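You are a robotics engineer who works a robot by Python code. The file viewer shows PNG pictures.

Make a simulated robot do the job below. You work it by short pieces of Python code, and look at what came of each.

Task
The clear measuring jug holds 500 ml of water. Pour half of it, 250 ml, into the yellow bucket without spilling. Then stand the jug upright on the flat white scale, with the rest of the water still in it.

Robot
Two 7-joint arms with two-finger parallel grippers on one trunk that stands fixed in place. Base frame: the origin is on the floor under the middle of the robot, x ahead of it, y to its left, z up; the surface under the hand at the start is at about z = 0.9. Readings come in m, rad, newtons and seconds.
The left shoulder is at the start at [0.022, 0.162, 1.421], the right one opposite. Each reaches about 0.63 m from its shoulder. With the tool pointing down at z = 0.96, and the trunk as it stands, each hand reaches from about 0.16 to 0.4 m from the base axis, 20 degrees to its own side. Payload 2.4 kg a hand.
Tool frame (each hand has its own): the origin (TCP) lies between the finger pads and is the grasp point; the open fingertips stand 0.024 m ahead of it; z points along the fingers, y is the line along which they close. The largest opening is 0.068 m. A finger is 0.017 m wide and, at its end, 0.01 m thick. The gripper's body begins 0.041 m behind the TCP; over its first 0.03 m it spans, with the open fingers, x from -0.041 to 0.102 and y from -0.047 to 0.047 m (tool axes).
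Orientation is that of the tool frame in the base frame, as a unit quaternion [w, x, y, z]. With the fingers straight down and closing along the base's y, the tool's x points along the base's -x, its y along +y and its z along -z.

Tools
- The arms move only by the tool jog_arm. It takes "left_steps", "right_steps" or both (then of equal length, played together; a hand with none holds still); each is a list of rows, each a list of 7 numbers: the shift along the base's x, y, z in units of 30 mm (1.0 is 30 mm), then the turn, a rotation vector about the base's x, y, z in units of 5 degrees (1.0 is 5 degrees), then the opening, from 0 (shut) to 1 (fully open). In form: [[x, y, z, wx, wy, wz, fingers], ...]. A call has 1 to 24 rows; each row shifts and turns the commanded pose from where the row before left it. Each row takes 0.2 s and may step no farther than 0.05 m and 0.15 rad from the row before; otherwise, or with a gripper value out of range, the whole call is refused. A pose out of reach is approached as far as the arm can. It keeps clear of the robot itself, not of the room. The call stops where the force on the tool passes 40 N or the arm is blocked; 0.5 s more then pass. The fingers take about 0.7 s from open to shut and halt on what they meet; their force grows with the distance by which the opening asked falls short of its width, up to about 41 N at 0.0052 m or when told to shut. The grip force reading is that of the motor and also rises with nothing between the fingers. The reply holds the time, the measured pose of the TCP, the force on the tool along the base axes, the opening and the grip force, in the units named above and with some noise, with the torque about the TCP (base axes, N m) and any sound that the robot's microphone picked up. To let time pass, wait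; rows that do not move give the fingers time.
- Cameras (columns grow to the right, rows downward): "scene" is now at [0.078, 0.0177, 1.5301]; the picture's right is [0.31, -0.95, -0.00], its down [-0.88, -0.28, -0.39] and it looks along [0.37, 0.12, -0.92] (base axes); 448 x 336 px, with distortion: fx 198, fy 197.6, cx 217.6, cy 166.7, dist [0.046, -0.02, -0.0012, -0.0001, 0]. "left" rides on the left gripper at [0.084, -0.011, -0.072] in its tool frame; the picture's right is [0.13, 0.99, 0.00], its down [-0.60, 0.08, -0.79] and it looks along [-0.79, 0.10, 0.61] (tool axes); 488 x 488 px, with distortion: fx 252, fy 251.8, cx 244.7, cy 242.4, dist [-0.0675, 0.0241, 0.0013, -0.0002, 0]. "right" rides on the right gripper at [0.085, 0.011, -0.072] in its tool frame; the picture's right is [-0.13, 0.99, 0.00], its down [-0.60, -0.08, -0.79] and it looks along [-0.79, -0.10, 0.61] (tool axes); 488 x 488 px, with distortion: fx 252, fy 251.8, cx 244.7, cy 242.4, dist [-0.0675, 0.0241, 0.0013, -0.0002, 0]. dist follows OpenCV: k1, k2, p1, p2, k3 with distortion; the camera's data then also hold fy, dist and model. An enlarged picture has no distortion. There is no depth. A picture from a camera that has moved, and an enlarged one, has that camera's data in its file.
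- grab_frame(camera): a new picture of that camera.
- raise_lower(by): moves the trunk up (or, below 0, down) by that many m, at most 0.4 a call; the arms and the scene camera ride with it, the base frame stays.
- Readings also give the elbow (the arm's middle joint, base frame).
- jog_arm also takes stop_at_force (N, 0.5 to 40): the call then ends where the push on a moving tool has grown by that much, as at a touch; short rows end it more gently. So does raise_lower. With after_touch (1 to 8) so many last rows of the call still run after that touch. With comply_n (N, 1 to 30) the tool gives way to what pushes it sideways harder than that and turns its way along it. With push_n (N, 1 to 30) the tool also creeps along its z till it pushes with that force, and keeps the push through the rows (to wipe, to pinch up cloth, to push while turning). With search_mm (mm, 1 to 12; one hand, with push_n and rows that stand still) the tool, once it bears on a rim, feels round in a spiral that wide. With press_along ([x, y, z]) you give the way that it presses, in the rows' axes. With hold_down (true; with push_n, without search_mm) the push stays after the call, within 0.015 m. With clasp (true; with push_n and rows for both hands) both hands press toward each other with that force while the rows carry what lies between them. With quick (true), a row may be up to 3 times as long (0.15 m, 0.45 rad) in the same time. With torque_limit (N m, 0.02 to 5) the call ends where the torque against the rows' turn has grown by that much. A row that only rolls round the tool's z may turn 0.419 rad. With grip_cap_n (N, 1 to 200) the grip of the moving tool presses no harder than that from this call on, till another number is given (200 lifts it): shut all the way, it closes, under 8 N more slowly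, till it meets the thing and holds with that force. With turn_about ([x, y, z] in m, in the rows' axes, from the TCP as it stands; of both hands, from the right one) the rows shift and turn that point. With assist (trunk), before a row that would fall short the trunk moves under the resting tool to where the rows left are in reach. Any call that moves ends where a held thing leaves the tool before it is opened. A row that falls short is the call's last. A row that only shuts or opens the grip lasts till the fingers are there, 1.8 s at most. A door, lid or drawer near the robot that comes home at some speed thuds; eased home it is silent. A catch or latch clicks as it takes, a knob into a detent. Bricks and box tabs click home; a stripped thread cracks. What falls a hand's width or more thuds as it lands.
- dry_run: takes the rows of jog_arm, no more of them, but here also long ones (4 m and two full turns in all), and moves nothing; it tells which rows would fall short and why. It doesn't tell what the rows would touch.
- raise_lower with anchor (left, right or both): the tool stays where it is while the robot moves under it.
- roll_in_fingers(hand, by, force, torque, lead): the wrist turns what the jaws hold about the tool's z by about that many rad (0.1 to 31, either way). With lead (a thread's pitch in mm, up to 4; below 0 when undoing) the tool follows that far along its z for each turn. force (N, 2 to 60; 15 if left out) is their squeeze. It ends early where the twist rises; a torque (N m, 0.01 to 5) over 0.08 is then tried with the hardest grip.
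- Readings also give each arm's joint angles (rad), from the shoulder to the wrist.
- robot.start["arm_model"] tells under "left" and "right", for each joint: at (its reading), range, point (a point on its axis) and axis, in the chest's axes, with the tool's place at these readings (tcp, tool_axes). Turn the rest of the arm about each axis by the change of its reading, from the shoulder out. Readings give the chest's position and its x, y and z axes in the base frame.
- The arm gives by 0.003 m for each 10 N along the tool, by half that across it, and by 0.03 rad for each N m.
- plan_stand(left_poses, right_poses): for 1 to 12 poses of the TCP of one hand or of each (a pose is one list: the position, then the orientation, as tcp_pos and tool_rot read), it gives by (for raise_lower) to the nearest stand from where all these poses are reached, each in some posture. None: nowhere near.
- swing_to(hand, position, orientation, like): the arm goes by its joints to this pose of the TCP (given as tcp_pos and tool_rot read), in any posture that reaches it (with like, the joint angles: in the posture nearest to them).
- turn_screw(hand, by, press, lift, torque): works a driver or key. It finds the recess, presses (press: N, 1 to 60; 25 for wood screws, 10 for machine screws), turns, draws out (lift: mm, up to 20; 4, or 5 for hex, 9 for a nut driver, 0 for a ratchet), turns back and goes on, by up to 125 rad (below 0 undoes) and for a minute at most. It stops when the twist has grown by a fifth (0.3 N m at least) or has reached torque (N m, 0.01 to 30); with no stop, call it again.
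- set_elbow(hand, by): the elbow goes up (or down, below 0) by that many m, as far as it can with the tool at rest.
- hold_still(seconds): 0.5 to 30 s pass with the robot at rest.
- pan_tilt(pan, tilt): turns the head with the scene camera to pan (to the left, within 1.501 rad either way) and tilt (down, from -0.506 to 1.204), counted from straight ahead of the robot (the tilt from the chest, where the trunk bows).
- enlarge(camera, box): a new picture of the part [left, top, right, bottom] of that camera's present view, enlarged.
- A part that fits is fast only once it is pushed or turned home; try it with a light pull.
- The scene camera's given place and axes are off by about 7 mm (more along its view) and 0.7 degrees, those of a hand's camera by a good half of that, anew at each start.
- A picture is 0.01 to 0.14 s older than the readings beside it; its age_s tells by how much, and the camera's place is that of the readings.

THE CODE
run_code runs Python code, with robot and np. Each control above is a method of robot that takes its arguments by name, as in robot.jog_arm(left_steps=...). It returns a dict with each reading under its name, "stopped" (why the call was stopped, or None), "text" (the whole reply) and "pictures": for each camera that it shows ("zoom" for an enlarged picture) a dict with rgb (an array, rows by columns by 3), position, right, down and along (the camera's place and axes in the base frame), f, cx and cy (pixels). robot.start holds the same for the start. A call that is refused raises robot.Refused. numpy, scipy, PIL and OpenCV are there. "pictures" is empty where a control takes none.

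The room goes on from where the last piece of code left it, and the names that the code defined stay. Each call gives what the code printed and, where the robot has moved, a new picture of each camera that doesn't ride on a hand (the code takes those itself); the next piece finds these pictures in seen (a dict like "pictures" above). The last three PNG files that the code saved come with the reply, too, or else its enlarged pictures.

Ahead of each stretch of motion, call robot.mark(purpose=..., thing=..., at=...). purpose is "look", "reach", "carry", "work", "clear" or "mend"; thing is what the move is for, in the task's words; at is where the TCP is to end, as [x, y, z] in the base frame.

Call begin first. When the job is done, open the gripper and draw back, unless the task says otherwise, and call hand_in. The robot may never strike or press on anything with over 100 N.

Request:
begin()

```text
The code runs in /workdir/runs/start0.
clock: 0.0
left_tcp_pos: [0.3204, 0.0675, 1.4496]
left_tool_rot: [-0.001, 0.0, 1.0, 0.001]
left_ft_force: [-0.1, -0.3, -1.2]
left_torque: [0.02, -0.03, -0.01]
left_gripper_width: 0.0681
left_grasp_force: 0.0
left_joint angles: [1.977, 0.461, -1.29, 1.559, -1.187, 2.009, -1.904]
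left_elbow: [0.2275, 0.2465, 1.5151]
right_tcp_pos: [0.3509, -0.2344, 1.4412]
right_tool_rot: [-0.001, 0.0, 1.0, 0.0]
right_ft_force: [0.1, 0.5, 0.0]
right_torque: [0.02, 0.0, 0.03]
right_gripper_width: 0.068
right_grasp_force: 0.0
right_joint angles: [2.101, 0.88, -1.559, 1.45, -1.271, 2.014, -2.499]
right_elbow: [0.1707, -0.3312, 1.5079]
trunk travel left (down, up): [-0.633, 0.216]
chest position: [0.0077, -0.0015, 1.4213]
chest axes: [[0.9999, -0.0004, -0.0117], [0.0004, 1.0, 0.0009], [0.0117, -0.0009, 0.9999]]
head pan, tilt: [0.314, 1.164]
at 0 s; pictures: scene
```

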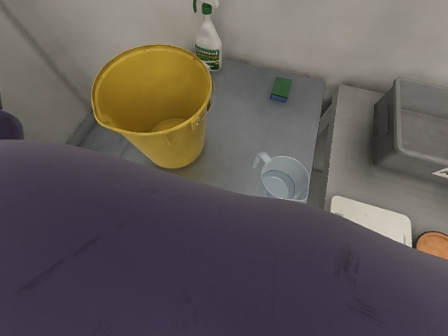

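```python
from PIL import Image
import json
print({k:(v if k not in('pictures','text') else None) for k,v in robot.start.items()})
print(robot.start['text'])
def save(p,name,scale=1):
    im=Image.fromarray(p['rgb'].astype('uint8'))
    if scale!=1: im=im.resize((int(im.width*scale),int(im.height*scale)),Image.LANCZOS)
    im.save(name)
P={}
for c in ['scene','left','right']:
    r=robot.grab_frame(camera=c)
    p=r['pictures'][c]; P[c]=p
    print(c,{k:v for k,v in p.items() if k!='rgb'})
    save(p,c+'.png',2)
```

```text
{'stopped': None, 'text': None, 'clock': 0.0, 'left_tcp_pos': [0.3204, 0.0675, 1.4496], 'left_tool_rot': [-0.001, 0.0, 1.0, 0.001], 'left_ft_force': [-0.1, -0.3, -1.2], 'left_torque': [0.02, -0.03, -0.01], 'left_gripper_width': 0.0681, 'left_grasp_force': 0.0, 'left_joint angles': [1.977, 0.461, -1.29, 1.559, -1.187, 2.009, -1.904], 'left_elbow': [0.2275, 0.2465, 1.5151], 'right_tcp_pos': [0.3509, -0.2344, 1.4412], 'right_tool_rot': [-0.001, 0.0, 1.0, 0.0], 'right_ft_force': [0.1, 0.5, 0.0], 'right_torque': [0.02, 0.0, 0.03], 'right_gripper_width': 0.068, 'right_grasp_force': 0.0, 'right_joint angles': [2.101, 0.88, -1.559, 1.45, -1.271, 2.014, -2.499], 'right_elbow': [0.1707, -0.3312, 1.5079], 'trunk travel left (down, up)': [-0.633, 0.216], 'chest position': [0.0077, -0.0015, 1.4213], 'chest axes': [[0.9999, -0.0004, -0.0117], [0.0004, 1.0, 0.0009], [0.0117, -0.0009, 0.9999]], 'head pan, tilt': [0.314, 1.164], 'pictures': None, 'arm_model': {'left': {'at': [1.97711, 0.46094, -1.28945, 1.5591, -1.18613, 2.00957, -1.90485], 'range': [[-1.15192, 2.96706], [-0.40143, 2.56563], [-2.56563, 2.56563], [0.03491, 2.51327], [-2.86234, 2.86234], [-2.00713, 2.00713], [-3.00197, 3.00197]], 'point': [[0.0137, 0.1024, 0.0002], [0.0137, 0.1636, 0.0002], [0.0726, 0.1955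, 0.0258], [0.2175, 0.2475, 0.0968], [0.2594, 0.199, 0.1364], [0.303, 0.0707, 0.201], [0.3039, 0.0707, 0.146]], 'axis': [[0.0, -1.0, 0.0009], [-0.3993, 0.0009, 0.9168], [-0.8211, -0.4452, -0.3572], [0.4969, -0.2495, -0.8312], [-0.2904, 0.8548, -0.4302], [0.9445, 0.3283, 0.0146], [-0.0158, 0.0008, 0.9999]], 'slides': [False, False, False, False, False, False, False], 'tcp': [0.3056, 0.0706, 0.035], 'tool_axes': [[-0.9999, -0.0004, -0.0158], [-0.0004, 1.0, -0.0008], [0.0158, -0.0008, -0.9999]]}, 'right': {'at': [2.10103, 0.87912, -1.5584, 1.45054, -1.27095, 2.01341, -2.49931], 'range': [[-1.15192, 2.96706], [-0.40143, 2.56563], [-2.56563, 2.56563], [0.03491, 2.51327], [-2.86234, 2.86234], [-2.00713, 2.00713], [-3.00197, 3.00197]], 'point': [[0.0137, -0.0998, 0.0004], [0.0137, -0.1609, 0.0005], [0.0531, -0.2162, 0.0238], [0.1622, -0.3283, 0.0889], [0.2251, -0.3121, 0.1271], [0.3328, -0.2309, 0.193], [0.3336, -0.2309, 0.138]], 'axis': [[0.0, -1.0, 0.0009], [0.5096, -0.0008, -0.8604], [0.5489, -0.7698, 0.3258], [-0.5177, -0.0071, 0.8555], [0.7174, 0.5413, 0.4386], [-0.5984, 0.8012, -0.0101], [0.0152, -0.0013, -0.9999]], 'slides': [False, False, False, False, False, False, False], 'tcp': [0.3353, -0.2311, 0.027], 'tool_axes': [[-0.9999, 0.0007, -0.0152], [0.0008, 1.0, -0.0013], [0.0152, -0.0013, -0.9999]]}}}
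clock: 0.0
left_tcp_pos: [0.3204, 0.0675, 1.4496]
left_tool_rot: [-0.001, 0.0, 1.0, 0.001]
left_ft_force: [-0.1, -0.3, -1.2]
left_torque: [0.02, -0.03, -0.01]
left_gripper_width: 0.0681
left_grasp_force: 0.0
left_joint angles: [1.977, 0.461, -1.29, 1.559, -1.187, 2.009, -1.904]
left_elbow: [0.2275, 0.2465, 1.5151]
right_tcp_pos: [0.3509, -0.2344, 1.4412]
right_tool_rot: [-0.001, 0.0, 1.0, 0.0]
right_ft_force: [0.1, 0.5, 0.0]
right_torque: [0.02, 0.0, 0.03]
right_gripper_width: 0.068
right_grasp_force: 0.0
right_joint angles: [2.101, 0.88, -1.559, 1.45, -1.271, 2.014, -2.499]
right_elbow: [0.1707, -0.3312, 1.5079]
trunk travel left (down, up): [-0.633, 0.216]
chest position: [0.0077, -0.0015, 1.4213]
chest axes: [[0.9999, -0.0004, -0.0117], [0.0004, 1.0, 0.0009], [0.0117, -0.0009, 0.9999]]
head pan, tilt: [0.314, 1.164]
scene {'position': array([0.078 , 0.0177, 1.5301]), 'right': array([ 0.3079, -0.9514, -0.0023]), 'down': array([-0.8753, -0.2823, -0.3925]), 'along': array([ 0.3728,  0.1228, -0.9197]), 'f': 198.0, 'cx': 217.6, 'cy': 166.7, 'fy': 197.6, 'dist': array([ 0.046 , -0.02  , -0.0012, -0.0001,  0.    ]), 'model': 'radial', 'age_s': 0.029}
left {'position': array([0.2364, 0.0574, 1.5211]), 'right': array([-1.286e-01,  9.917e-01, -4.000e-04]), 'down': array([0.6051, 0.0787, 0.7923]), 'along': array([ 0.7857,  0.1016, -0.6102]), 'f': 252.0, 'cx': 244.7, 'cy': 242.4, 'fy': 251.8, 'dist': array([-0.0675,  0.0241,  0.0013, -0.0002,  0.    ]), 'model': 'radial', 'age_s': 0.031}
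right {'position': array([ 0.2652, -0.2233,  1.5134]), 'right': array([ 1.292e-01,  9.916e-01, -4.000e-04]), 'down': array([ 0.6049, -0.0786,  0.7924]), 'along': array([ 0.7858, -0.1026, -0.61  ]), 'f': 252.0, 'cx': 244.7, 'cy': 242.4, 'fy': 251.8, 'dist': array([-0.0675,  0.0241,  0.0013, -0.0002,  0.    ]), 'model': 'radial', 'age_s': 0.054}
at 0 s; pictures: scene.png, left.png, right.png
```

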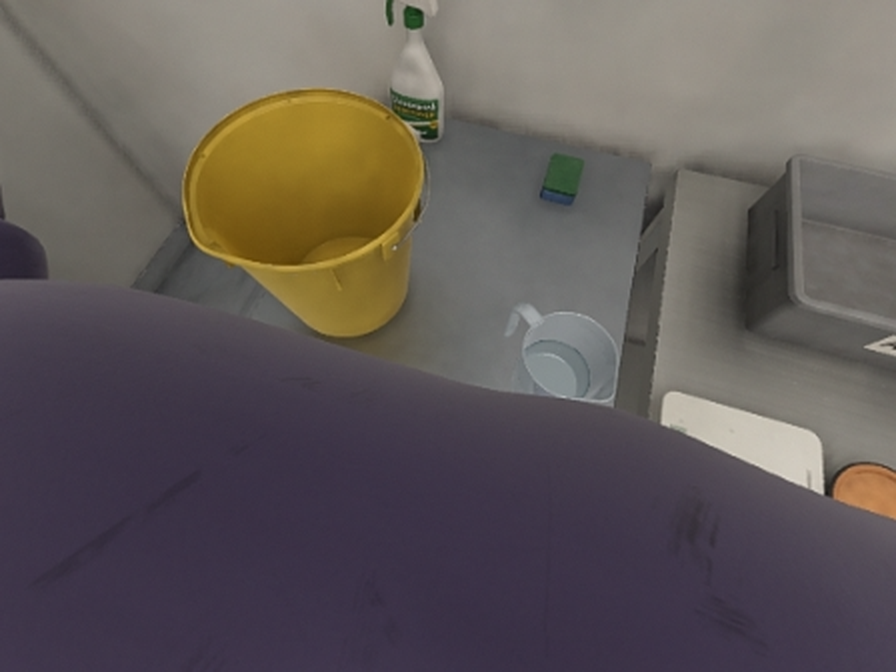

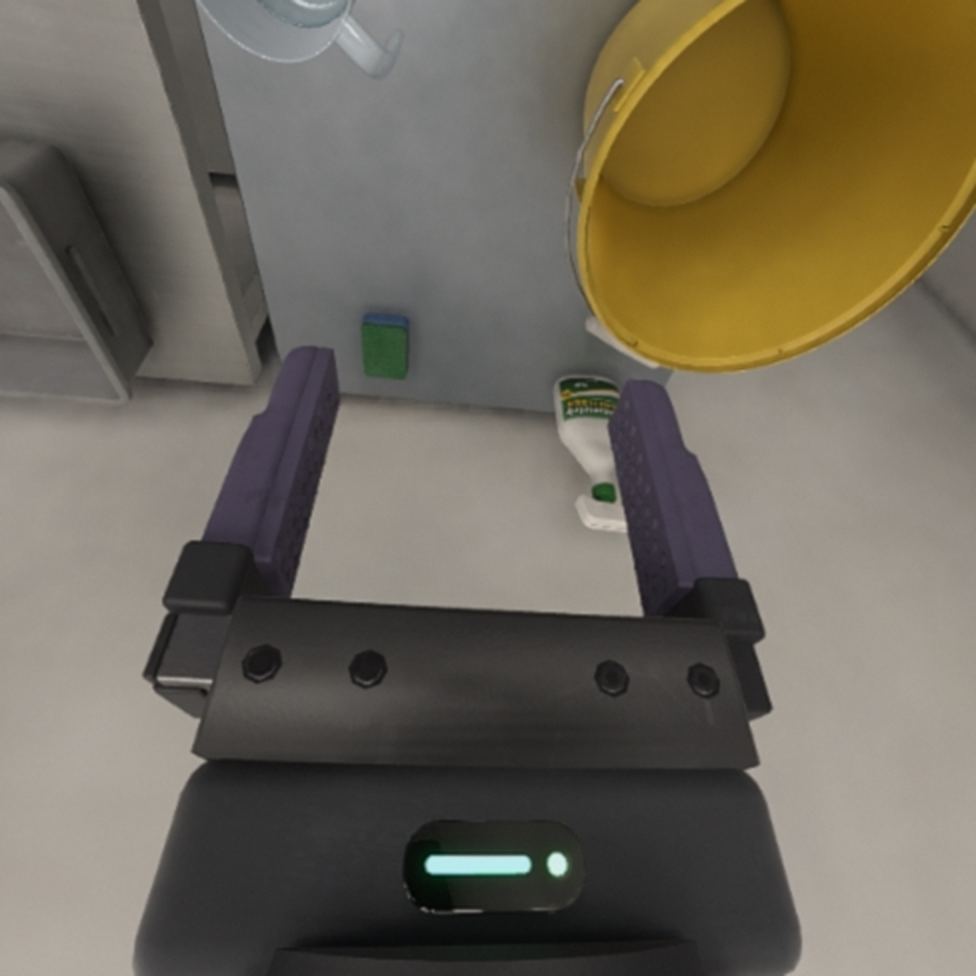

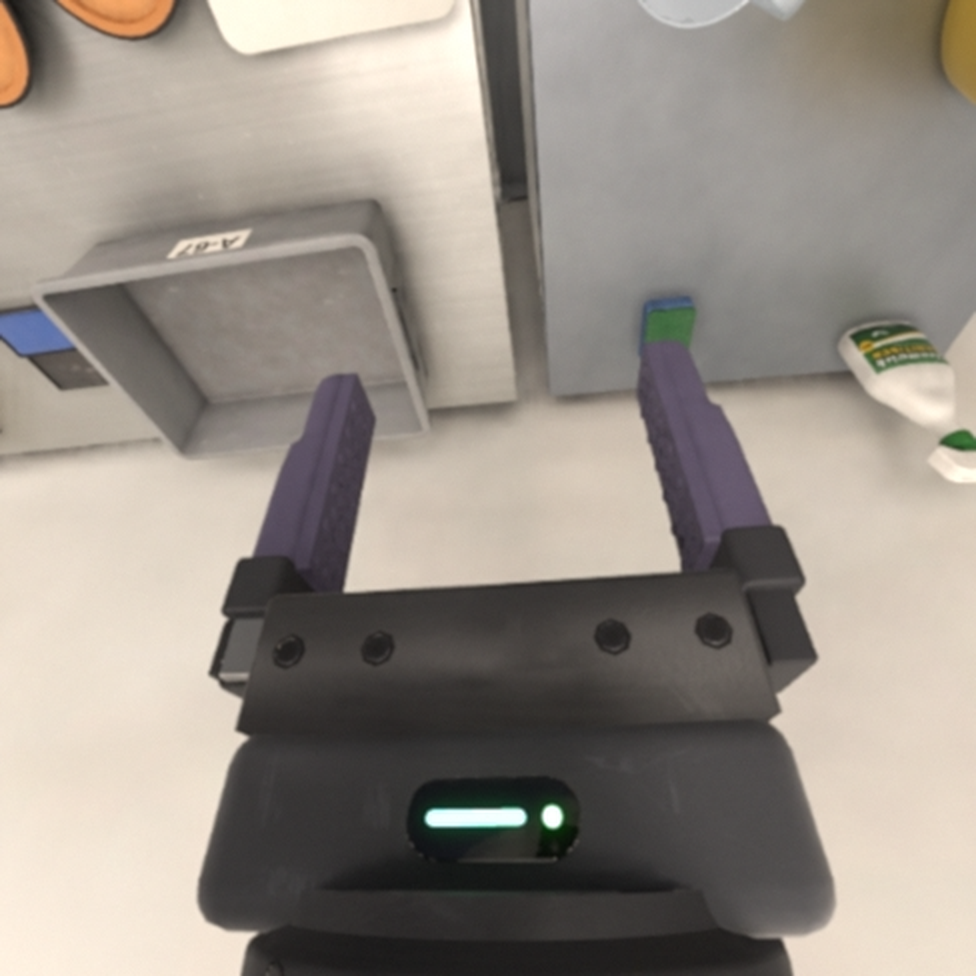

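```python
import cv2
def ray(p,u,v):
    if 'dist' in p and p['dist'] is not None and np.any(p['dist']):
        K=np.array([[p['f'],0,p['cx']],[0,p.get('fy',p['f']),p['cy']],[0,0,1.]])
        x,y=cv2.undistortPoints(np.array([[[u,v]]],float),K,np.array(p['dist'],float))[0,0]
    else:
        x=(u-p['cx'])/p['f']; y=(v-p['cy'])/p.get('fy',p['f'])
    d=np.array(p['along'])+x*np.array(p['right'])+y*np.array(p['down'])
    return np.array(p['position']),d/np.linalg.norm(d)
def onz(p,u,v,z):
    o,d=ray(p,u,v); return o+d*(z-o[2])/d[2]
def proj(p,X):
    X=np.atleast_2d(X)-np.array(p['position'])
    c=np.stack([X@p['right'],X@p['down'],X@p['along']],1)
    K=np.array([[p['f'],0,p['cx']],[0,p.get('fy',p['f']),p['cy']],[0,0,1.]])
    dist=np.array(p['dist'],float) if p.get('dist') is not None else np.zeros(5)
    uv,_=cv2.projectPoints(c.astype(float),np.zeros(3),np.zeros(3),K,dist)
    return uv[:,0]
def tri(rays):
    A=np.zeros((3,3));b=np.zeros(3)
    for o,d in rays:
        M=np.eye(3)-np.outer(d,d);A+=M;b+=M@o
    X=np.linalg.solve(A,b)
    return X,[float(np.linalg.norm(np.cross(X-o,d))) for o,d in rays]
def zoom(cam,box,name=None,scale=1):
    r=robot.enlarge(camera=cam,box=box); p=r['pictures']['zoom']
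    if name: save(p,name,scale)
    return p
Z1=zoom('scene',[240,135,320,215],'z1.png',2)
print(Z1['rgb'].shape,{k:v for k,v in Z1.items() if k!='rgb'})
Z2=zoom('left',[90,0,220,100],'z2.png',2)
print(Z2['rgb'].shape)
Z3=zoom('scene',[310,170,448,280],'z3.png',2)
```

```text
(333, 448, 3) {'position': array([0.078 , 0.0177, 1.5301]), 'right': array([ 0.3079, -0.9514, -0.0023]), 'down': array([-0.8753, -0.2823, -0.3925]), 'along': array([ 0.3728,  0.1228, -0.9197]), 'f': 823.7, 'cx': -33.4, 'cy': 131.8, 'age_s': 0.029}
(488, 488, 3)
at 0 s; pictures: z1.png, z2.png, z3.png
```

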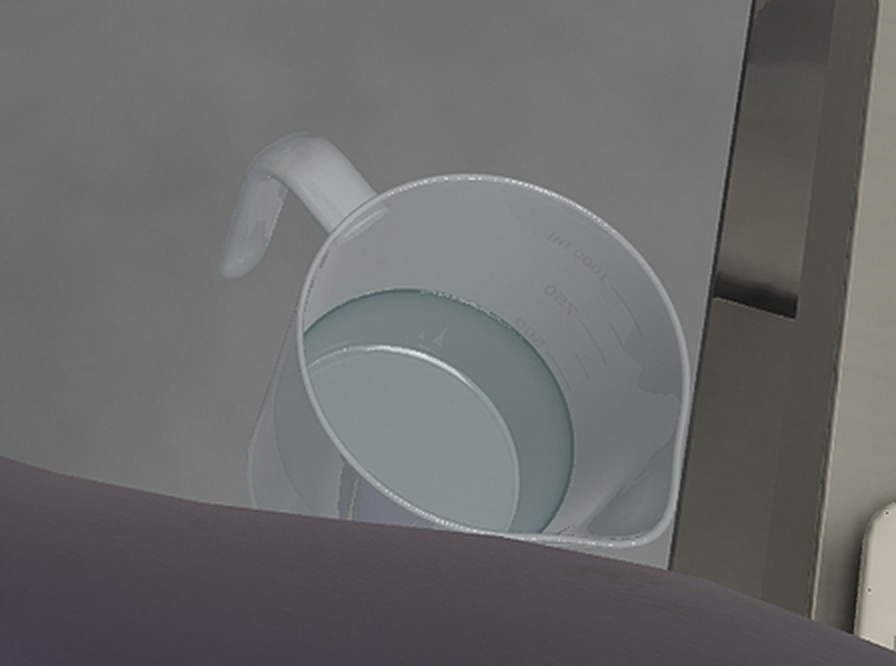

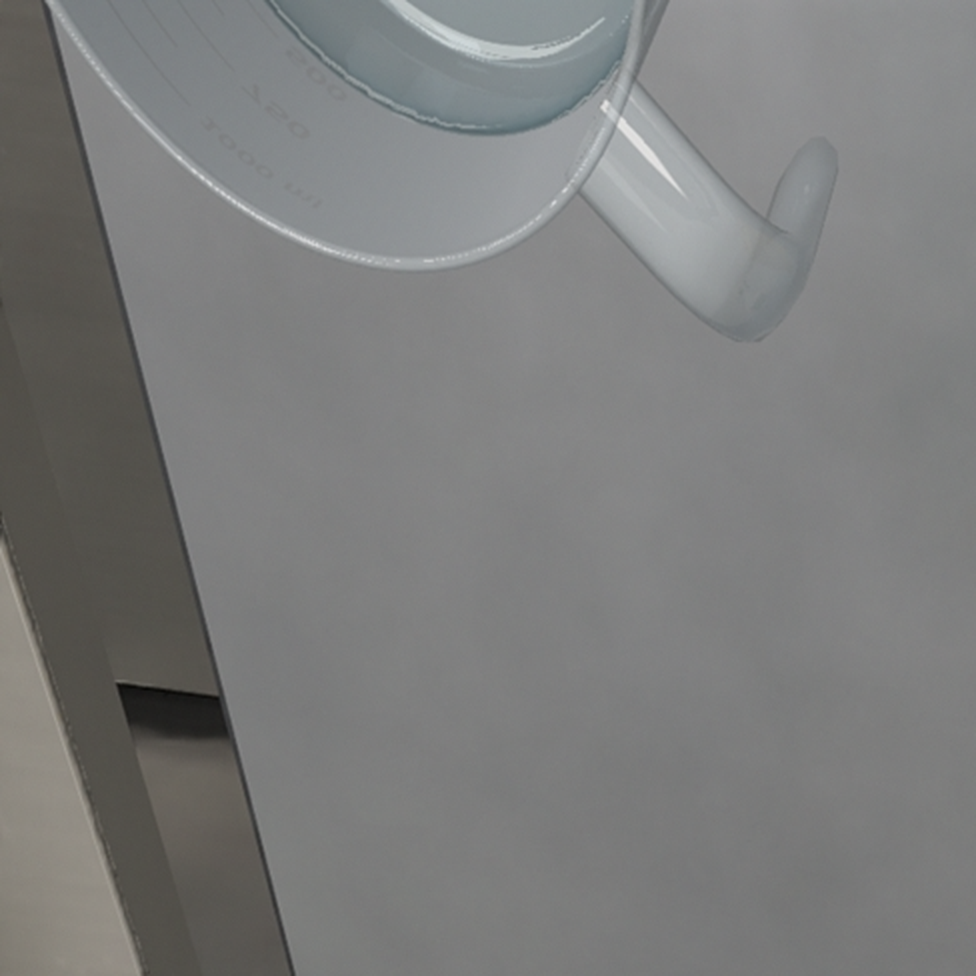

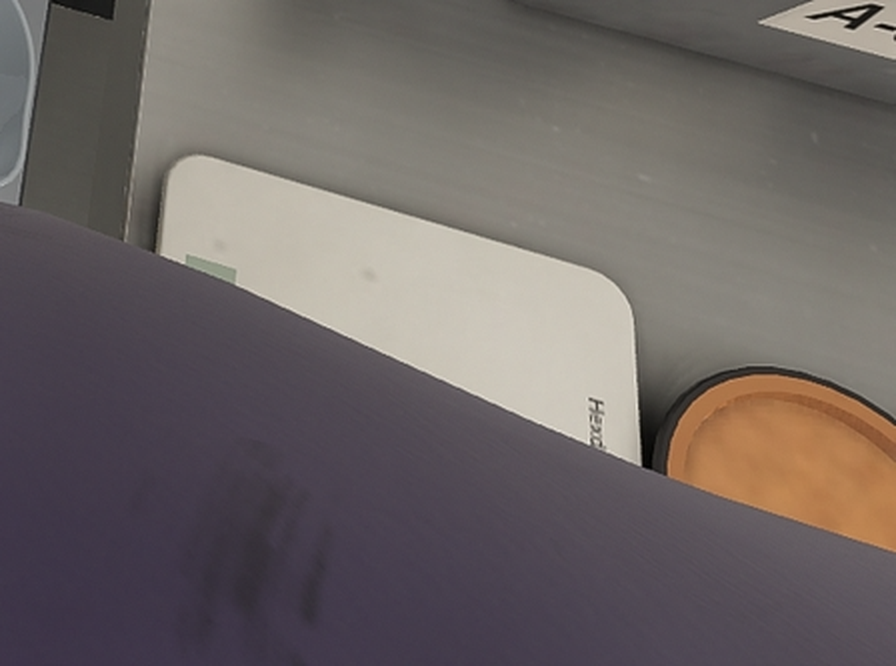

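```python
np.set_printoptions(precision=4,suppress=True)
print('handle tip',tri([ray(Z1,231/2,274/2),ray(Z2,820/2,142/2)]))
print('handle bend',tri([ray(Z1,285/2,150/2),ray(Z2,760/2,310/2)]))
print('handle root',tri([ray(Z1,353/2,211/2),ray(Z2,610/2,140/2)]))
print('750 zero',tri([ray(Z1,548/2,290/2),ray(Z2,298/2,129/2)]))
S,L,R=P['scene'],P['left'],P['right']
print('sponge corner',tri([ray(S,584/2,160/2),ray(L,365/2,375/2)]))
print('sponge corner',tri([ray(S,575/2,197/2),ray(L,362/2,322/2),ray(R,646/2,313/2)]))
print('table corner',tri([ray(S,652/2,160/2),ray(R,552/2,395/2)]))
print('table2 corner',tri([ray(S,679/2,170/2),ray(R,516/2,400/2),ray(L,253/2,384/2)]))
print('scale corner',tri([ray(Z3,618/2,280/2),ray(R,240/2,50/2)]))
print('scale corner',tri([ray(Z3,178/2,160/2),ray(R,448/2,12/2)]))
Z4=zoom('scene',[80,35,230,180],'z1.png',2)
Z5=zoom('left',[270,0,488,218],'z2.png',2)
Z6=zoom('right',[300,0,420,100],'z3.png',2)
```

```text
handle tip (array([ 0.3313, -0.0096,  0.9755]), [0.003420611049758797, 0.0034206110497587944])
handle bend (array([ 0.3453, -0.0126,  1.0501]), [0.0024907508447824826, 0.0024907508447824566])
handle root (array([ 0.3193, -0.0358,  1.0715]), [0.002422413111059846, 0.0024224131110598054])
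750 zero (array([ 0.3341, -0.1079,  1.0267]), [0.003019017509797494, 0.0030190175097973906])
sponge corner (array([ 0.7124, -0.0583,  0.9779]), [0.00336789673232209, 0.003367896732322043])
sponge corner (array([ 0.6663, -0.0666,  0.9314]), [0.0037101712322240234, 0.007721167741504095, 0.004100356784252009])
table corner (array([ 0.8036, -0.1953,  0.9319]), [0.0016512521394167143, 0.0016512521394169183])
table2 corner (array([ 0.8165, -0.2531,  0.9119]), [0.002701461915709532, 0.0051541131169370894, 0.006788588928083738])
scale corner (array([ 0.3339, -0.4568,  0.9514]), [0.003955093195810252, 0.003955093195810431])
scale corner (array([ 0.3397, -0.2711,  0.9239]), [0.0017237684183510555, 0.0017237684183509477])
at 0 s; pictures: z1.png, z2.png, z3.png
```

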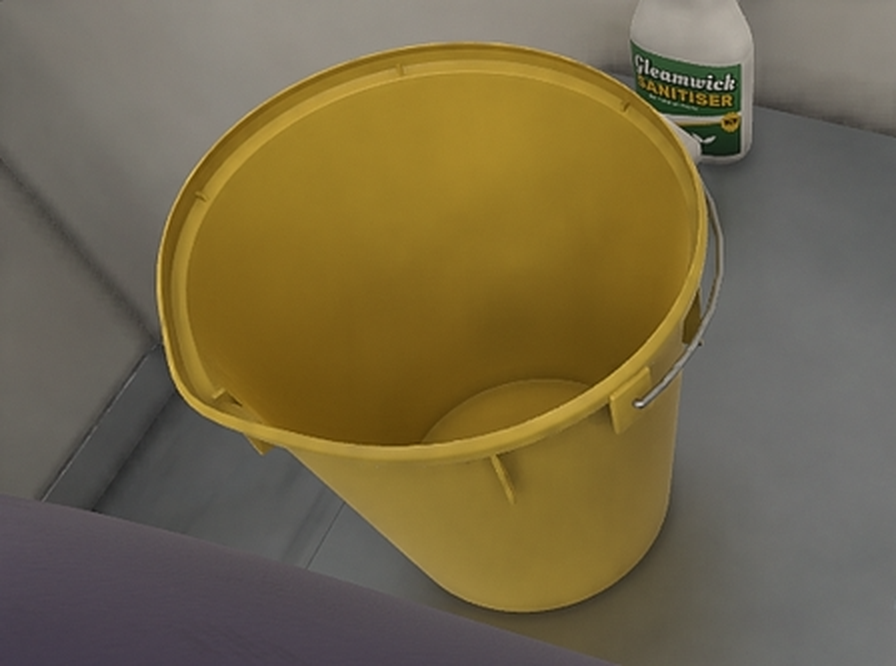

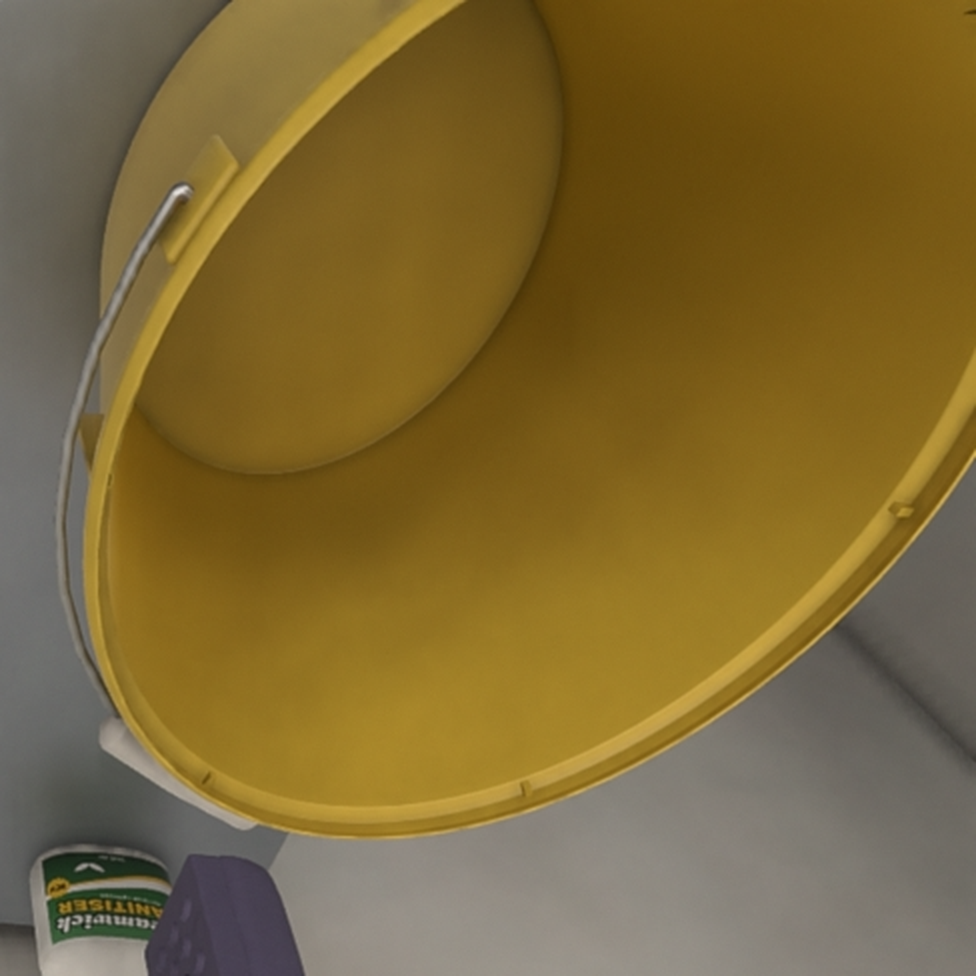

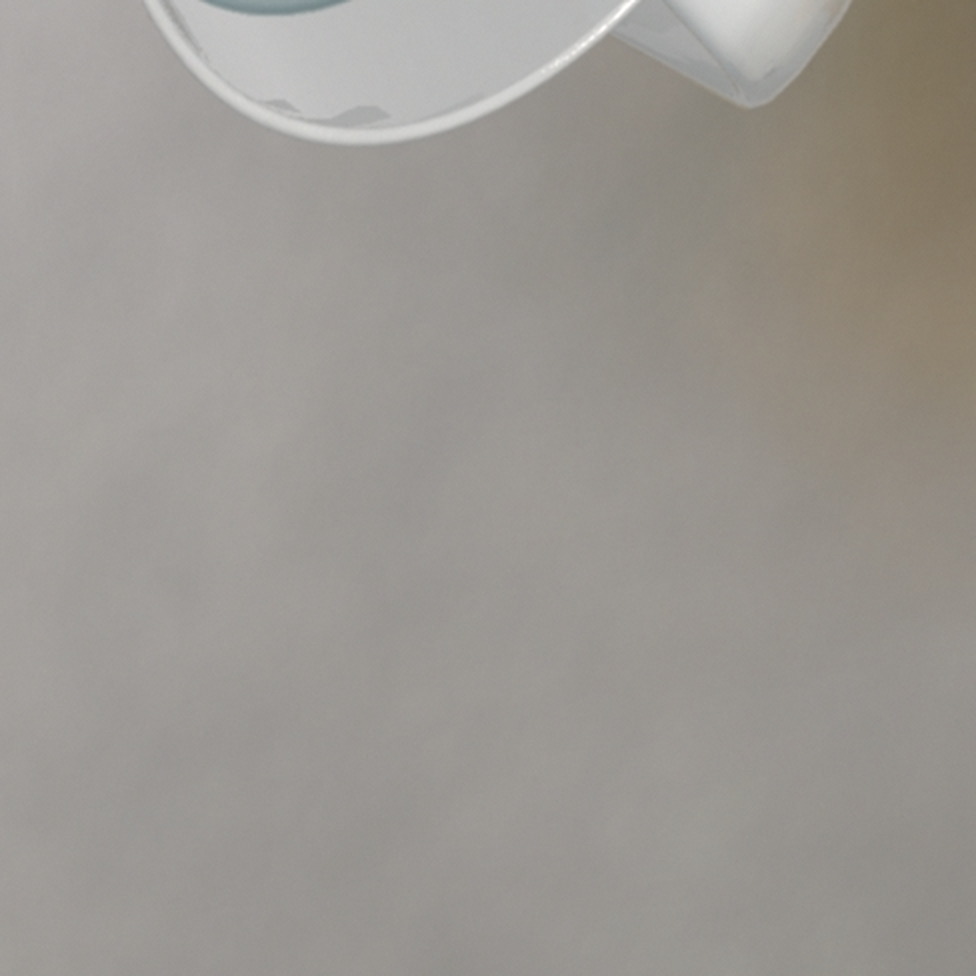

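```python
from scipy.optimize import least_squares
from scipy.spatial.transform import Rotation as Rot
print('bail pin',tri([ray(Z4,638/2,404/2),ray(Z5,184/2,190/2)]))
print('rib1',tri([ray(Z4,625/2,106/2),ray(Z5,207/2,778/2)]))
print('rib2',tri([ray(Z4,402/2,69/2),ray(Z5,526/2,789/2)]))
print('rib3',tri([ray(Z4,201/2,196/2),ray(Z5,902/2,510/2)]))
def fitcirc(obs,x0,fixz=None):
    rays=[ray(p,u,v) for p,pts in obs for u,v in pts]
    def res(x):
        z=x[2] if fixz is None else fixz
        out=[]
        for o,d in rays:
            X=o+d*(z-o[2])/d[2]
            out.append(np.hypot(X[0]-x[0],X[1]-x[1])-x[3])
        return np.array(out)
    s=least_squares(res,x0); 
    if fixz is not None: s.x[2]=fixz
    return s.x,np.abs(s.fun).max()
h=lambda l:[(a/2,b/2) for a,b in l]
bs=(Z4,h([(158,280),(195,160),(300,75),(460,42),(600,72),(680,140),(708,230),(680,320),(600,404),(500,450),(400,461),(300,447)]))
bl=(Z5,h([(405,15),(300,105),(175,265),(105,440),(84,570),(120,718),(260,826),(400,839),(600,795),(800,660),(974,460)]))
print('bucket rim',fitcirc([bs,bl],[.4,.25,1.2,.14]))
for z in (1.15,1.17,1.19,1.21): print(z,fitcirc([bs],[.4,.25,1.2,.14],z),fitcirc([bl],[.4,.25,1.2,.14],z))
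js=(Z1,h([(300,330),(320,255),(380,198),(470,177),(560,197),(640,260),(684,345),(320,420),(380,487),(450,525)]))
jl=(Z2,h([(55,15),(130,115),(220,190),(320,245),(420,264),(520,235),(590,160),(630,70)]))
jr=(Z6,h([(158,10),(220,88),(290,126),(360,136),(450,118),(550,68),(620,10)]))
print('jug rim',fitcirc([js,jl,jr],[.28,-.08,1.06,.06]))
for z in (1.03,1.05,1.07): print(z,fitcirc([js],[.28,-.08,1.06,.06],z),fitcirc([jl],[.28,-.08,1.06,.06],z),fitcirc([jr],[.28,-.08,1.06,.06],z))
print('spout',onz(Z1,660/2,535/2,1.06))
```

```text
bail pin (array([0.3031, 0.1392, 1.1754]), [0.0012828464959451324, 0.001282846495945204])
rib1 (array([0.4631, 0.2028, 1.1928]), [0.00045786889288008655, 0.0004578688928801051])
rib2 (array([0.4522, 0.3232, 1.1934]), [0.0004173781065859991, 0.00041737810658621114])
rib3 (array([0.3471, 0.3849, 1.1845]), [0.0017516579146035474, 0.0017516579146035478])
bucket rim (array([0.3564, 0.2598, 1.1943, 0.1295]), np.float64(0.005136473437384909))
1.15 (array([0.3933, 0.2918, 1.15  , 0.1486]), np.float64(0.0035691951205588657)) (array([0.3741, 0.2864, 1.15  , 0.1443]), np.float64(0.0039521462717144185))
1.17 (array([0.3767, 0.2774, 1.17  , 0.1408]), np.float64(0.0033813696995282916)) (array([0.3667, 0.2741, 1.17  , 0.1365]), np.float64(0.0037391499727631172))
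1.19 (array([0.3601, 0.263 , 1.19  , 0.133 ]), np.float64(0.0031935595940222605)) (array([0.3593, 0.2618, 1.19  , 0.1288]), np.float64(0.003526154464150083))
1.21 (array([0.3435, 0.2486, 1.21  , 0.1252]), np.float64(0.003005767337981885)) (array([0.3519, 0.2494, 1.21  , 0.121 ]), np.float64(0.0033131586407923463))
jug rim (array([ 0.2931, -0.0876,  1.0591,  0.0567]), np.float64(0.006151151325852429))
1.03 (array([ 0.3077, -0.0962,  1.03  ,  0.0618]), np.float64(0.0006431011127281741)) (array([ 0.2891, -0.0933,  1.03  ,  0.0624]), np.float64(0.00045449423674614325)) (array([ 0.2976, -0.0813,  1.03  ,  0.0595]), np.float64(0.00022727901103379577))
1.05 (array([ 0.2985, -0.0917,  1.05  ,  0.0593]), np.float64(0.0006173867543083356)) (array([ 0.2869, -0.0872,  1.05  ,  0.0599]), np.float64(0.0004359832461336838)) (array([ 0.2963, -0.0872,  1.05  ,  0.057 ]), np.float64(0.00021788507657446304))
1.07 (array([ 0.2893, -0.0871,  1.07  ,  0.0568]), np.float64(0.0005916674619211582)) (array([ 0.2848, -0.081 ,  1.07  ,  0.0573]), np.float64(0.0004174818268757388)) (array([ 0.2949, -0.0931,  1.07  ,  0.0546]), np.float64(0.00020847837493721127))
spout [ 0.2519 -0.1461  1.06  ]
at 0 s; pictures: none, as the robot has not moved
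```

```python
AM=robot.start['arm_model']
chest_p=np.array(robot.start['chest position']); chest_R=np.array(robot.start['chest axes']).T
def fk(hand,q,cp=None,cR=None):
    cp=chest_p if cp is None else cp; cR=chest_R if cR is None else cR
    m=AM[hand]; Rr=np.eye(3); t=np.zeros(3); pts=[]
    for i in range(7):
        a=np.array(m['axis'][i]);a=a/np.linalg.norm(a);p=np.array(m['point'][i])
        pts.append(cp+cR@(Rr@p+t))
        Ri=Rot.from_rotvec(a*(q[i]-m['at'][i])).as_matrix()
        t=Rr@(p-Ri@p)+t; Rr=Rr@Ri
    return cp+cR@(Rr@np.array(m['tcp'])+t), cR@Rr@np.array(m['tool_axes']).T, np.array(pts)
for hd in('left','right'):
    print(fk(hd,robot.start[hd+'_joint angles']))
def q2R(q): return Rot.from_quat([q[1],q[2],q[3],q[0]]).as_matrix()
def R2q(Rm):
    x,y,z,w=Rot.from_matrix(Rm).as_quat(); return [float(w),float(x),float(y),float(z)]
def Rz(d): return Rot.from_rotvec([0,0,np.radians(d)]).as_matrix()
def Rax(a,d): a=np.array(a,float); return Rot.from_rotvec(a/np.linalg.norm(a)*np.radians(d)).as_matrix()
Rdown=np.diag([-1.,1,-1])
def ik(hand,p,Rm,q0,w=0.003):
    rg=np.array(AM[hand]['range']); q0=np.clip(q0,rg[:,0]+1e-3,rg[:,1]-1e-3)
    def res(q):
        a,b,_=fk(hand,q)
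        return np.r_[a-p,0.2*Rot.from_matrix(b@Rm.T).as_rotvec(),w*(q-q0)]
    s=least_squares(res,q0,bounds=(rg[:,0],rg[:,1]))
    return s.x,np.linalg.norm(s.fun[:6])
# handle profile from scene view
jc=np.array([0.292,-0.087])
print('wall base',onz(Z4,160/2,345/2,0.1),onz(Z4,45/2,498/2,0.1),onz(Z4,95/2,510/2,0.0))
print('table left edge',onz(Z4,345/2,505/2,0.91),onz(Z4,305/2,565/2,0.91))
print('bucket base',fitcirc([(Z4,h([(440,585),(480,607),(530,611),(590,595),(640,560),(665,520)]))],[.36,.26,.9,.1],0.91))
rs=[robot.grab_frame(camera='right') for i in range(3)]
print(rs[0].keys()); print(rs[0]['text'])
```

```text
(array([0.3139, 0.069 , 1.4526]), array([[-1.    , -0.0016,  0.0047],
       [-0.0015,  1.    ,  0.0002],
       [-0.0047,  0.0002, -1.    ]]), array([[0.0214, 0.1009, 1.4214],
       [0.0215, 0.1621, 1.4215],
       [0.0807, 0.194 , 1.4464],
       [0.2264, 0.2458, 1.5157],
       [0.2688, 0.1973, 1.5548],
       [0.3132, 0.0689, 1.6187],
       [0.3134, 0.069 , 1.5637]]))
(array([ 0.3431, -0.2332,  1.444 ]), array([[-1.    ,  0.0029,  0.0026],
       [ 0.0029,  1.    , -0.0004],
       [-0.0026, -0.0004, -1.    ]]), array([[ 0.0214, -0.1013,  1.4214],
       [ 0.0213, -0.1624,  1.4215],
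       [ 0.0609, -0.2178,  1.4443],
       [ 0.1707, -0.3301,  1.5079],
       [ 0.2341, -0.3141,  1.5454],
       [ 0.3427, -0.2331,  1.61  ],
       [ 0.3428, -0.2331,  1.555 ]]))
wall base [0.8323 1.4218 0.1   ] [0.4758 1.4351 0.1   ] [0.5103 1.429  0.    ]
table left edge [0.3159 0.4094 0.91  ] [0.2609 0.4141 0.91  ]
bucket base (array([0.3777, 0.2786, 0.91  , 0.1068]), np.float64(0.0011912333038259504))
dict_keys(['stopped', 'text', 'taken', 'pictures'])
taken
at 0 s; pictures: none, as the robot has not moved
```

```python
ws=(Z1,h([(305,335),(340,303),(400,289),(460,298),(520,337),(560,395),(574,450),(565,505),(548,532)]))
bo=(Z1,h([(310,365),(340,352),(390,347),(440,360),(490,400),(515,450),(520,490),(512,528)]))
for z in (0.9,0.91,0.92,0.93): print('bottom',fitcirc([bo],[.28,-.08,1,.05],z))
for z in (0.96,0.97,0.98,0.99): print('water',fitcirc([ws],[.28,-.08,1,.05],z))
qR=np.array(robot.start['right_joint angles']); qL=np.array(robot.start['left_joint angles'])
hd_az=55; hdir=np.array([np.cos(np.radians(hd_az)),np.sin(np.radians(hd_az)),0]); 
tax=np.cross([0,0,1],-hdir)  # tilt axis, positive tips toward spout
for name,yaw in (('cam jug side',55),('cam outside',-125)):
    Rg=Rz(yaw)@Rdown; g=np.array([0.345,-0.0126,1.025])
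    lip=-0.165*hdir+np.array([0,0,0.025])
    q=qR.copy(); print(name)
    for s in np.linspace(0,1,8)[1:]:
        q,e=ik('right',np.array(robot.start['right_tcp_pos'])*(1-s)+g*s,Rz(yaw*s)@Rdown,q)
    print('grasp',q,e,fk('right',q)[2][3])
    for t,lp in ((0,[.25,-.15,1.25]),(10,[.25,-.1,1.36]),(25,[.29,.05,1.34]),(40,[.33,.2,1.31]),(55,[.35,.25,1.28]),(72,[.35,.25,1.24])):
        T=Rax(tax,t); p=np.array(lp)-T@lip
        q,e=ik('right',p,T@Rg,q); print(t,p,q,round(e,4),fk('right',q)[2][3])
    q,e=ik('right',np.array([.323,-.295,1.05]),Rg,q);print('scale',q,e,fk('right',q)[2][3])
```

```text
bottom (array([ 0.306 , -0.0969,  0.9   ,  0.0507]), np.float64(0.00031914209639574004))
bottom (array([ 0.3024, -0.0951,  0.91  ,  0.0499]), np.float64(0.00031407748337974883))
bottom (array([ 0.2988, -0.0933,  0.92  ,  0.0491]), np.float64(0.0003090049481235882))
bottom (array([ 0.2952, -0.0915,  0.93  ,  0.0483]), np.float64(0.0003039499700165024))
water (array([ 0.301 , -0.0938,  0.96  ,  0.0545]), np.float64(0.001130346446232236))
water (array([ 0.2971, -0.0918,  0.97  ,  0.0535]), np.float64(0.0011105281720870594))
water (array([ 0.2932, -0.0899,  0.98  ,  0.0525]), np.float64(0.0010907007364982166))
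water (array([ 0.2893, -0.0879,  0.99  ,  0.0516]), np.float64(0.0010708792692374416))
cam jug side
grasp [ 1.1921  0.0885 -2.0347  1.0532 -1.7025  0.9616 -3.002 ] 0.0005119216858713666 [ 0.2396 -0.1603  1.3201]
0 [ 0.3446 -0.0148  1.225 ] [ 1.6903  0.3145 -1.8425  1.6107 -1.4706  1.3311 -2.8323] 0.0001 [ 0.2559 -0.2125  1.4408]
10 [0.3457 0.0367 1.364 ] [ 1.9388  0.2303 -1.6092  1.5194 -1.2794  1.4678 -2.8073] 0.0 [ 0.2452 -0.1916  1.5048]
25 [0.3818 0.1812 1.3871] [ 1.9266 -0.3185 -1.5724  0.7928 -1.3316  1.2914 -2.9616] 0.0002 [ 0.2272 -0.0627  1.4962]
40 [0.4117 0.3167 1.3969] [ 1.8274 -0.4014 -1.5715  0.8376 -1.5897  0.8071 -2.773 ] 0.0696 [ 0.2248 -0.0449  1.4732]
55 [0.416  0.3443 1.4008] [ 1.7517 -0.4014 -1.5714  0.8883 -1.8622  0.5887 -2.5934] 0.0703 [ 0.2282 -0.0449  1.4577]
72 [0.3929 0.3112 1.3892] [ 1.6353 -0.4014 -1.5696  0.9722 -2.3979  0.4985 -2.1962] 0.0147 [ 0.231  -0.0449  1.4335]
scale [ 1.5695  0.8531 -2.5656  1.6093 -1.9337  0.5676 -3.002 ] 0.03760945603041548 [ 0.1891 -0.3333  1.398 ]
cam outside
grasp [ 1.1096  0.1192 -1.8661  1.0474 -1.8418  1.0545  0.1106] 4.155491016738776e-05 [ 0.2324 -0.166   1.306 ]
0 [ 0.3446 -0.0148  1.225 ] [ 1.5636  0.3373 -1.6751  1.6101 -1.5888  1.4623  0.3143] 0.0001 [ 0.2556 -0.217   1.4153]
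10 [0.3457 0.0367 1.364 ] [ 1.8205  0.2256 -1.4522  1.5189 -1.4027  1.5886  0.362 ] 0.0 [ 0.2525 -0.1906  1.4818]
25 [0.3818 0.1812 1.3871] [ 1.8621 -0.3227 -1.4391  0.792  -1.4858  1.3568  0.1904] 0.0002 [ 0.2303 -0.062   1.486 ]
40 [0.4117 0.3167 1.3969] [ 1.8269 -0.4014 -1.5706  0.8374 -1.5908  0.8076  0.3686] 0.0696 [ 0.2249 -0.0449  1.4731]
55 [0.416  0.3443 1.4008] [ 1.7517 -0.4014 -1.5713  0.888  -1.8622  0.5887  0.5481] 0.0703 [ 0.2282 -0.0449  1.4577]
72 [0.3929 0.3112 1.3892] [ 1.6354 -0.4014 -1.5696  0.9718 -2.3974  0.4983  0.9449] 0.0147 [ 0.231  -0.0449  1.4335]
scale [ 1.2158  0.9839 -1.937   1.3801 -1.6719  0.8808 -0.4884] 0.00019261093301131823 [ 0.1609 -0.3481  1.3585]
at 0 s; pictures: none, as the robot has not moved
```

```python
def unit(az): return np.array([np.cos(np.radians(az)),np.sin(np.radians(az)),0.])
EZ=np.array([0,0,1.])
def Rtilt(az,beta):
    # tool z leans beta from straight down toward azimuth az; camera (tool +x) behind/below
    b=np.radians(beta); z=np.sin(b)*unit(az)-np.cos(b)*EZ; x=-np.cos(b)*unit(az)-np.sin(b)*EZ
    return np.stack([x,np.cross(z,x),z],1)
# gripper plate from the right camera
Rt=q2R(robot.start['right_tool_rot']); pt=np.array(robot.start['right_tcp_pos'])
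def tool_ray(u,v):
    o,d=ray(R,u/2,v/2); return Rt.T@(o-pt),Rt.T@d
for nm,uv in dict(plateTL=(272,596),plateTR=(712,573),plateBL=(237,729),plateBR=(781,712),carL=(210,668),carR=(817,655),bodyL=(199,905),bodyR=(833,905),bodyTL=(243,750),bodyTR=(783,735)).items():
    o,d=tool_ray(*uv); print(nm,'z=-.041',o+d*(-0.041-o[2])/d[2],'x=.015',o+d*(0.015-o[0])/d[0],'x=.025',o+d*(0.025-o[0])/d[0])
for nm,uv in dict(tipLin=(357,375),tipLout=(322,380),stepL=(303,437),stepL2=(290,445),baseLin=(297,565),baseLout=(252,556),tipRin=(642,345),tipRout=(686,345),blockL=(222,612),blockR=(803,582)).items():
    o,d=tool_ray(*uv); print(nm,o+d*(0.0085-o[0])/d[0])
for beta in (50,60):
    Rg=Rtilt(hd_az-90,beta); hp=np.array([0.348,-0.010,1.005]); g=hp-0.01*Rg[:,2]
    lip=(np.r_[jc,1.05]-0.072*hdir)-g
    q=qR.copy(); print('beta',beta)
    pre=g+0.05*unit(hd_az+90)+0.07*EZ
    rv=Rot.from_matrix(Rg@Rdown.T).as_rotvec()
    for s in np.linspace(0,1,8)[1:]:
        q,e=ik('right',pt*(1-s)+pre*s,Rot.from_rotvec(rv*s).as_matrix()@Rdown,q)
    print('pre',pre,q,round(e,4),fk('right',q)[2][[3,5]].ravel())
    poses=[list(pre)+R2q(Rg),list(g)+R2q(Rg)]
    q,e=ik('right',g,Rg,q);print('grasp',g,q,round(e,4),fk('right',q)[2][[3,5]].ravel())
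    for yaw,t,lp in ((0,0,[.25,-.15,1.2]),(50,0,[.35,-.1,1.33]),(80,10,[.42,.05,1.36]),(100,25,[.40,.15,1.34]),(100,40,[.39,.22,1.31]),(100,55,[.38,.24,1.28]),(100,72,[.38,.24,1.24])):
        T=Rz(yaw)@Rax(tax,t); p=np.array(lp)-T@lip
        q,e=ik('right',p,T@Rg,q); print(yaw,t,p,q,round(e,4),fk('right',q)[2][[3,5]].ravel()); poses.append(list(p)+R2q(T@Rg))
    T=Rz(10);p=np.array([.265,-.375,0])+T@(g-np.r_[jc,0])+0.02*EZ
    q,e=ik('right',p,T@Rg,q);print('scale',p,q,e,fk('right',q)[2][[3,5]].ravel()); poses.append(list(p)+R2q(T@Rg))
    print(robot.plan_stand(right_poses=[[float(a) for a in p] for p in poses])['text'])
    print([robot.plan_stand(right_poses=[[float(a) for a in p]]).get('by') for p in poses])
```

```text
plateTL z=-.041 [ 0.0235 -0.0288 -0.041 ] x=.015 [ 0.015  -0.0342 -0.0368] x=.025 [ 0.025  -0.0278 -0.0417]
plateTR z=-.041 [ 0.0227  0.0328 -0.041 ] x=.015 [ 0.015   0.0355 -0.0372] x=.025 [ 0.025   0.032  -0.0421]
plateBL z=-.041 [-0.0625 -0.0836 -0.041 ] x=.015 [ 0.015  -0.0341 -0.0572] x=.025 [ 0.025  -0.0278 -0.0593]
plateBR z=-.041 [-0.062   0.0696 -0.041 ] x=.015 [ 0.015   0.0391 -0.0572] x=.025 [ 0.025   0.0352 -0.0593]
carL z=-.041 [-0.0072 -0.0579 -0.041 ] x=.015 [ 0.015  -0.0414 -0.0484] x=.025 [ 0.025  -0.034  -0.0517]
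carR z=-.041 [-0.0152  0.061  -0.041 ] x=.015 [ 0.015   0.0461 -0.0503] x=.025 [ 0.025   0.0411 -0.0533]
bodyL z=-.041 [ 0.5513  0.3006 -0.041 ] x=.015 [ 0.015  -0.033  -0.0768] x=.025 [ 0.025  -0.0267 -0.0761]
bodyR z=-.041 [ 0.6087 -0.1887 -0.041 ] x=.015 [ 0.015   0.0382 -0.0762] x=.025 [ 0.025   0.0343 -0.0756]
bodyTL z=-.041 [-0.0959 -0.1005 -0.041 ] x=.015 [ 0.015  -0.0324 -0.0599] x=.025 [ 0.025  -0.0263 -0.0616]
bodyTR z=-.041 [-0.0945  0.0808 -0.041 ] x=.015 [ 0.015   0.0385 -0.0598] x=.025 [ 0.025   0.0346 -0.0616]
tipLin [ 0.0085 -0.0323  0.0256]
tipLout [ 0.0085 -0.0414  0.0252]
stepL [ 0.0085 -0.0418  0.0057]
stepL2 [ 0.0085 -0.0444  0.0036]
baseLin [ 0.0085 -0.0351 -0.0274]
baseLout [ 0.0085 -0.0449 -0.0249]
tipRin [0.0085 0.0374 0.0259]
tipRout [0.0085 0.0473 0.0244]
blockL [ 0.0085 -0.0474 -0.0362]
blockR [ 0.0085  0.0514 -0.0367]
beta 50
pre [0.3008 0.0231 1.0814] [ 1.0933 -0.1974 -2.1244  1.3679 -2.5455  1.7767 -0.6361] 0.0001 [ 0.2186 -0.0937  1.302   0.1967  0.096   1.1882]
grasp [ 0.3417 -0.0056  1.0114] [ 0.9264 -0.2249 -2.2208  0.8928 -2.6309  1.4147 -0.7338] 0.0001 [ 0.1934 -0.0888  1.2702  0.2376  0.0673  1.1183]
0 0 [ 0.341  -0.0096  1.1614] [ 1.3547  0.0032 -1.9929  1.6697 -2.436   1.8466 -0.7257] 0.0001 [ 0.2523 -0.1393  1.3579  0.237   0.0634  1.2681]
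50 0 [0.301  0.06   1.2914] [ 1.7341  0.147  -1.7931  2.2451 -2.4102  1.5933 -1.2198] 0.0001 [ 0.2597 -0.1722  1.4531  0.1781  0.0272  1.3982]
80 10 [0.2946 0.167  1.351 ] [ 1.7588  0.0761 -1.5758  1.9511 -2.2018  1.055  -1.7307] 0.0001 [ 0.2579 -0.1545  1.4645  0.2177  0.064   1.4561]
100 25 [0.2454 0.2155 1.3757] [ 1.6444  0.0026 -1.4211  1.8058 -1.8513  0.8166 -2.1246] 0.0001 [ 0.2598 -0.1372  1.4412  0.2324  0.0812  1.4724]
100 40 [0.2489 0.2792 1.3879] [ 1.5439 -0.2371 -1.3351  1.4241 -1.6664  0.7507 -2.2824] 0.0001 [ 0.248  -0.0815  1.4198  0.2573  0.1349  1.4697]
100 55 [0.2619 0.2885 1.3948] [ 1.411  -0.2821 -1.2224  1.2707 -1.4951  0.7433 -2.4296] 0.0001 [ 0.2426 -0.0722  1.3932  0.2874  0.1363  1.456 ]
100 72 [0.2974 0.2719 1.3871] [ 1.2317 -0.2773 -1.0526  1.1131 -1.2887  0.8231 -2.652 ] 0.0001 [ 0.2363 -0.0751  1.3577  0.3356  0.1138  1.4201]
scale [ 0.2998 -0.2862  1.0314] [-0.3373  0.1777  0.2787  1.7306 -2.8623  0.5792 -3.002 ] 0.03503219499808937 [-0.0341 -0.2118  1.1926  0.1736 -0.2704  1.1392]
by: None
[-0.1, -0.1, 0.0, 0.0, 0.0, 0.0, 0.0, 0.1, 0.1, 0.0]
beta 60
pre [0.2999 0.0236 1.08  ] [ 1.013  -0.278  -2.196   1.2315 -2.6482  1.8664 -0.6269] 0.0001 [ 0.2025 -0.0764  1.2884  0.1822  0.1061  1.1631]
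grasp [ 0.3409 -0.005   1.01  ] [ 0.7927 -0.3421 -2.2998  0.6259 -2.735   1.4393 -0.7175] 0.0002 [ 0.1637 -0.0638  1.2544  0.2231  0.0773  1.0932]
0 0 [ 0.3402 -0.0091  1.16  ] [ 1.2916 -0.065  -2.0507  1.6032 -2.5682  1.9643 -0.7054] 0.0001 [ 0.2454 -0.1238  1.3428  0.2226  0.0736  1.243 ]
50 0 [0.3    0.0597 1.29  ] [ 1.7232  0.0998 -1.9034  2.2969 -2.6317  1.6942 -1.1017] 0.0001 [ 0.2605 -0.1617  1.4477  0.1611  0.0226  1.373 ]
80 10 [0.2937 0.1664 1.3496] [ 1.8001  0.0863 -1.7001  2.0571 -2.5106  1.0275 -1.4469] 0.0001 [ 0.2567 -0.1572  1.4711  0.2022  0.0546  1.4314]
100 25 [0.2444 0.2149 1.3744] [ 1.7948  0.0473 -1.6295  1.9385 -2.2629  0.5886 -1.6191] 0.0001 [ 0.2562 -0.1477  1.4716  0.2154  0.0698  1.4497]
100 40 [0.2477 0.2787 1.3868] [ 1.7472 -0.1715 -1.6008  1.5878 -2.0358  0.4175 -1.6812] 0.0001 [ 0.2494 -0.0959  1.4596  0.2352  0.1258  1.4504]
100 55 [0.2605 0.2881 1.394 ] [ 1.6333 -0.1839 -1.5424  1.4597 -1.7296  0.322  -1.8961] 0.0002 [ 0.2513 -0.093   1.4349  0.2612  0.129   1.4416]
100 72 [0.2958 0.2716 1.3867] [ 1.311  -0.1507 -1.2847  1.3425 -1.3932  0.4582 -2.3533] 0.0002 [ 0.2478 -0.1017  1.3672  0.3064  0.1079  1.4124]
scale [ 0.2989 -0.2858  1.03  ] [-0.3748  0.1672  0.2565  1.6439 -2.8623  0.2761 -3.002 ] 0.039408547078500444 [-0.0427 -0.2088  1.1942  0.1565 -0.2661  1.1137]
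by: None
[-0.1, -0.2, 0.0, 0.0, 0.0, 0.0, 0.0, 0.0, 0.1, 0.0]
at 0 s; pictures: scene
```

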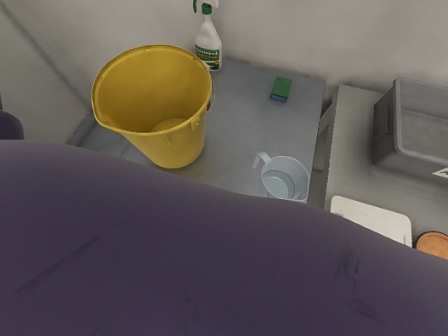

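```python
def rows_from(p0,R0,poses,grip):
    rows=[];p=np.array(p0,float);Rm=R0
    for i,(pp,RR) in enumerate(poses):
        g_=grip[i] if hasattr(grip,'__len__') else grip
        rows.append([float(a) for a in np.r_[(pp-p)/0.03,np.degrees(Rot.from_matrix(RR@Rm.T).as_rotvec())/5,g_]])
        p=np.array(pp,float);Rm=RR
    return rows
def slerp(R0,R1,s): return Rot.from_rotvec(Rot.from_matrix(R1@R0.T).as_rotvec()*s).as_matrix()@R0
beta=50
Rg=Rtilt(hd_az-90,beta); g=hp-0.01*Rg[:,2]; lip=(np.r_[jc,1.05]-0.072*hdir)-g
pre=g+0.05*unit(hd_az+90)+0.07*EZ
poses=[(pt*(1-s)+pre*s,slerp(Rt,Rg,s)) for s in (0.25,.5,.75,1)]+[(g,Rg)]
r=robot.dry_run(right_steps=rows_from(pt,Rt,poses,1)); print(r['text'])
for yaw,t,lp in ((0,0,[.25,-.15,1.2]),(50,0,[.35,-.1,1.33]),(80,10,[.42,.05,1.36]),(100,25,[.40,.15,1.34]),(100,40,[.39,.22,1.31]),(100,55,[.38,.24,1.28]),(100,72,[.38,.24,1.24])):
    T=Rz(yaw)@Rax(tax,t); poses.append((np.array(lp)-T@lip,T@Rg))
r=robot.dry_run(right_steps=rows_from(pt,Rt,poses,1)); print(r['text']); print({k:v for k,v in r.items() if k not in('text','pictures')})
```

```text
every row is in reach
right hand would fall short: row 11, 12 (row 11: the arm would meet the other arm; short by 0.011 m and 0.157 rad; the last pose is in reach with the trunk moved by 0.05 m; with assist the robot looks for a place from which the rows are in reach)
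{'stopped': None, 'right hand would fall short': 'row 11, 12 (row 11: the arm would meet the other arm; short by 0.011 m and 0.157 rad; the last pose is in reach with the trunk moved by 0.05 m; with assist the robot looks for a place from which the rows are in reach)'}
at 0 s; pictures: scene
```

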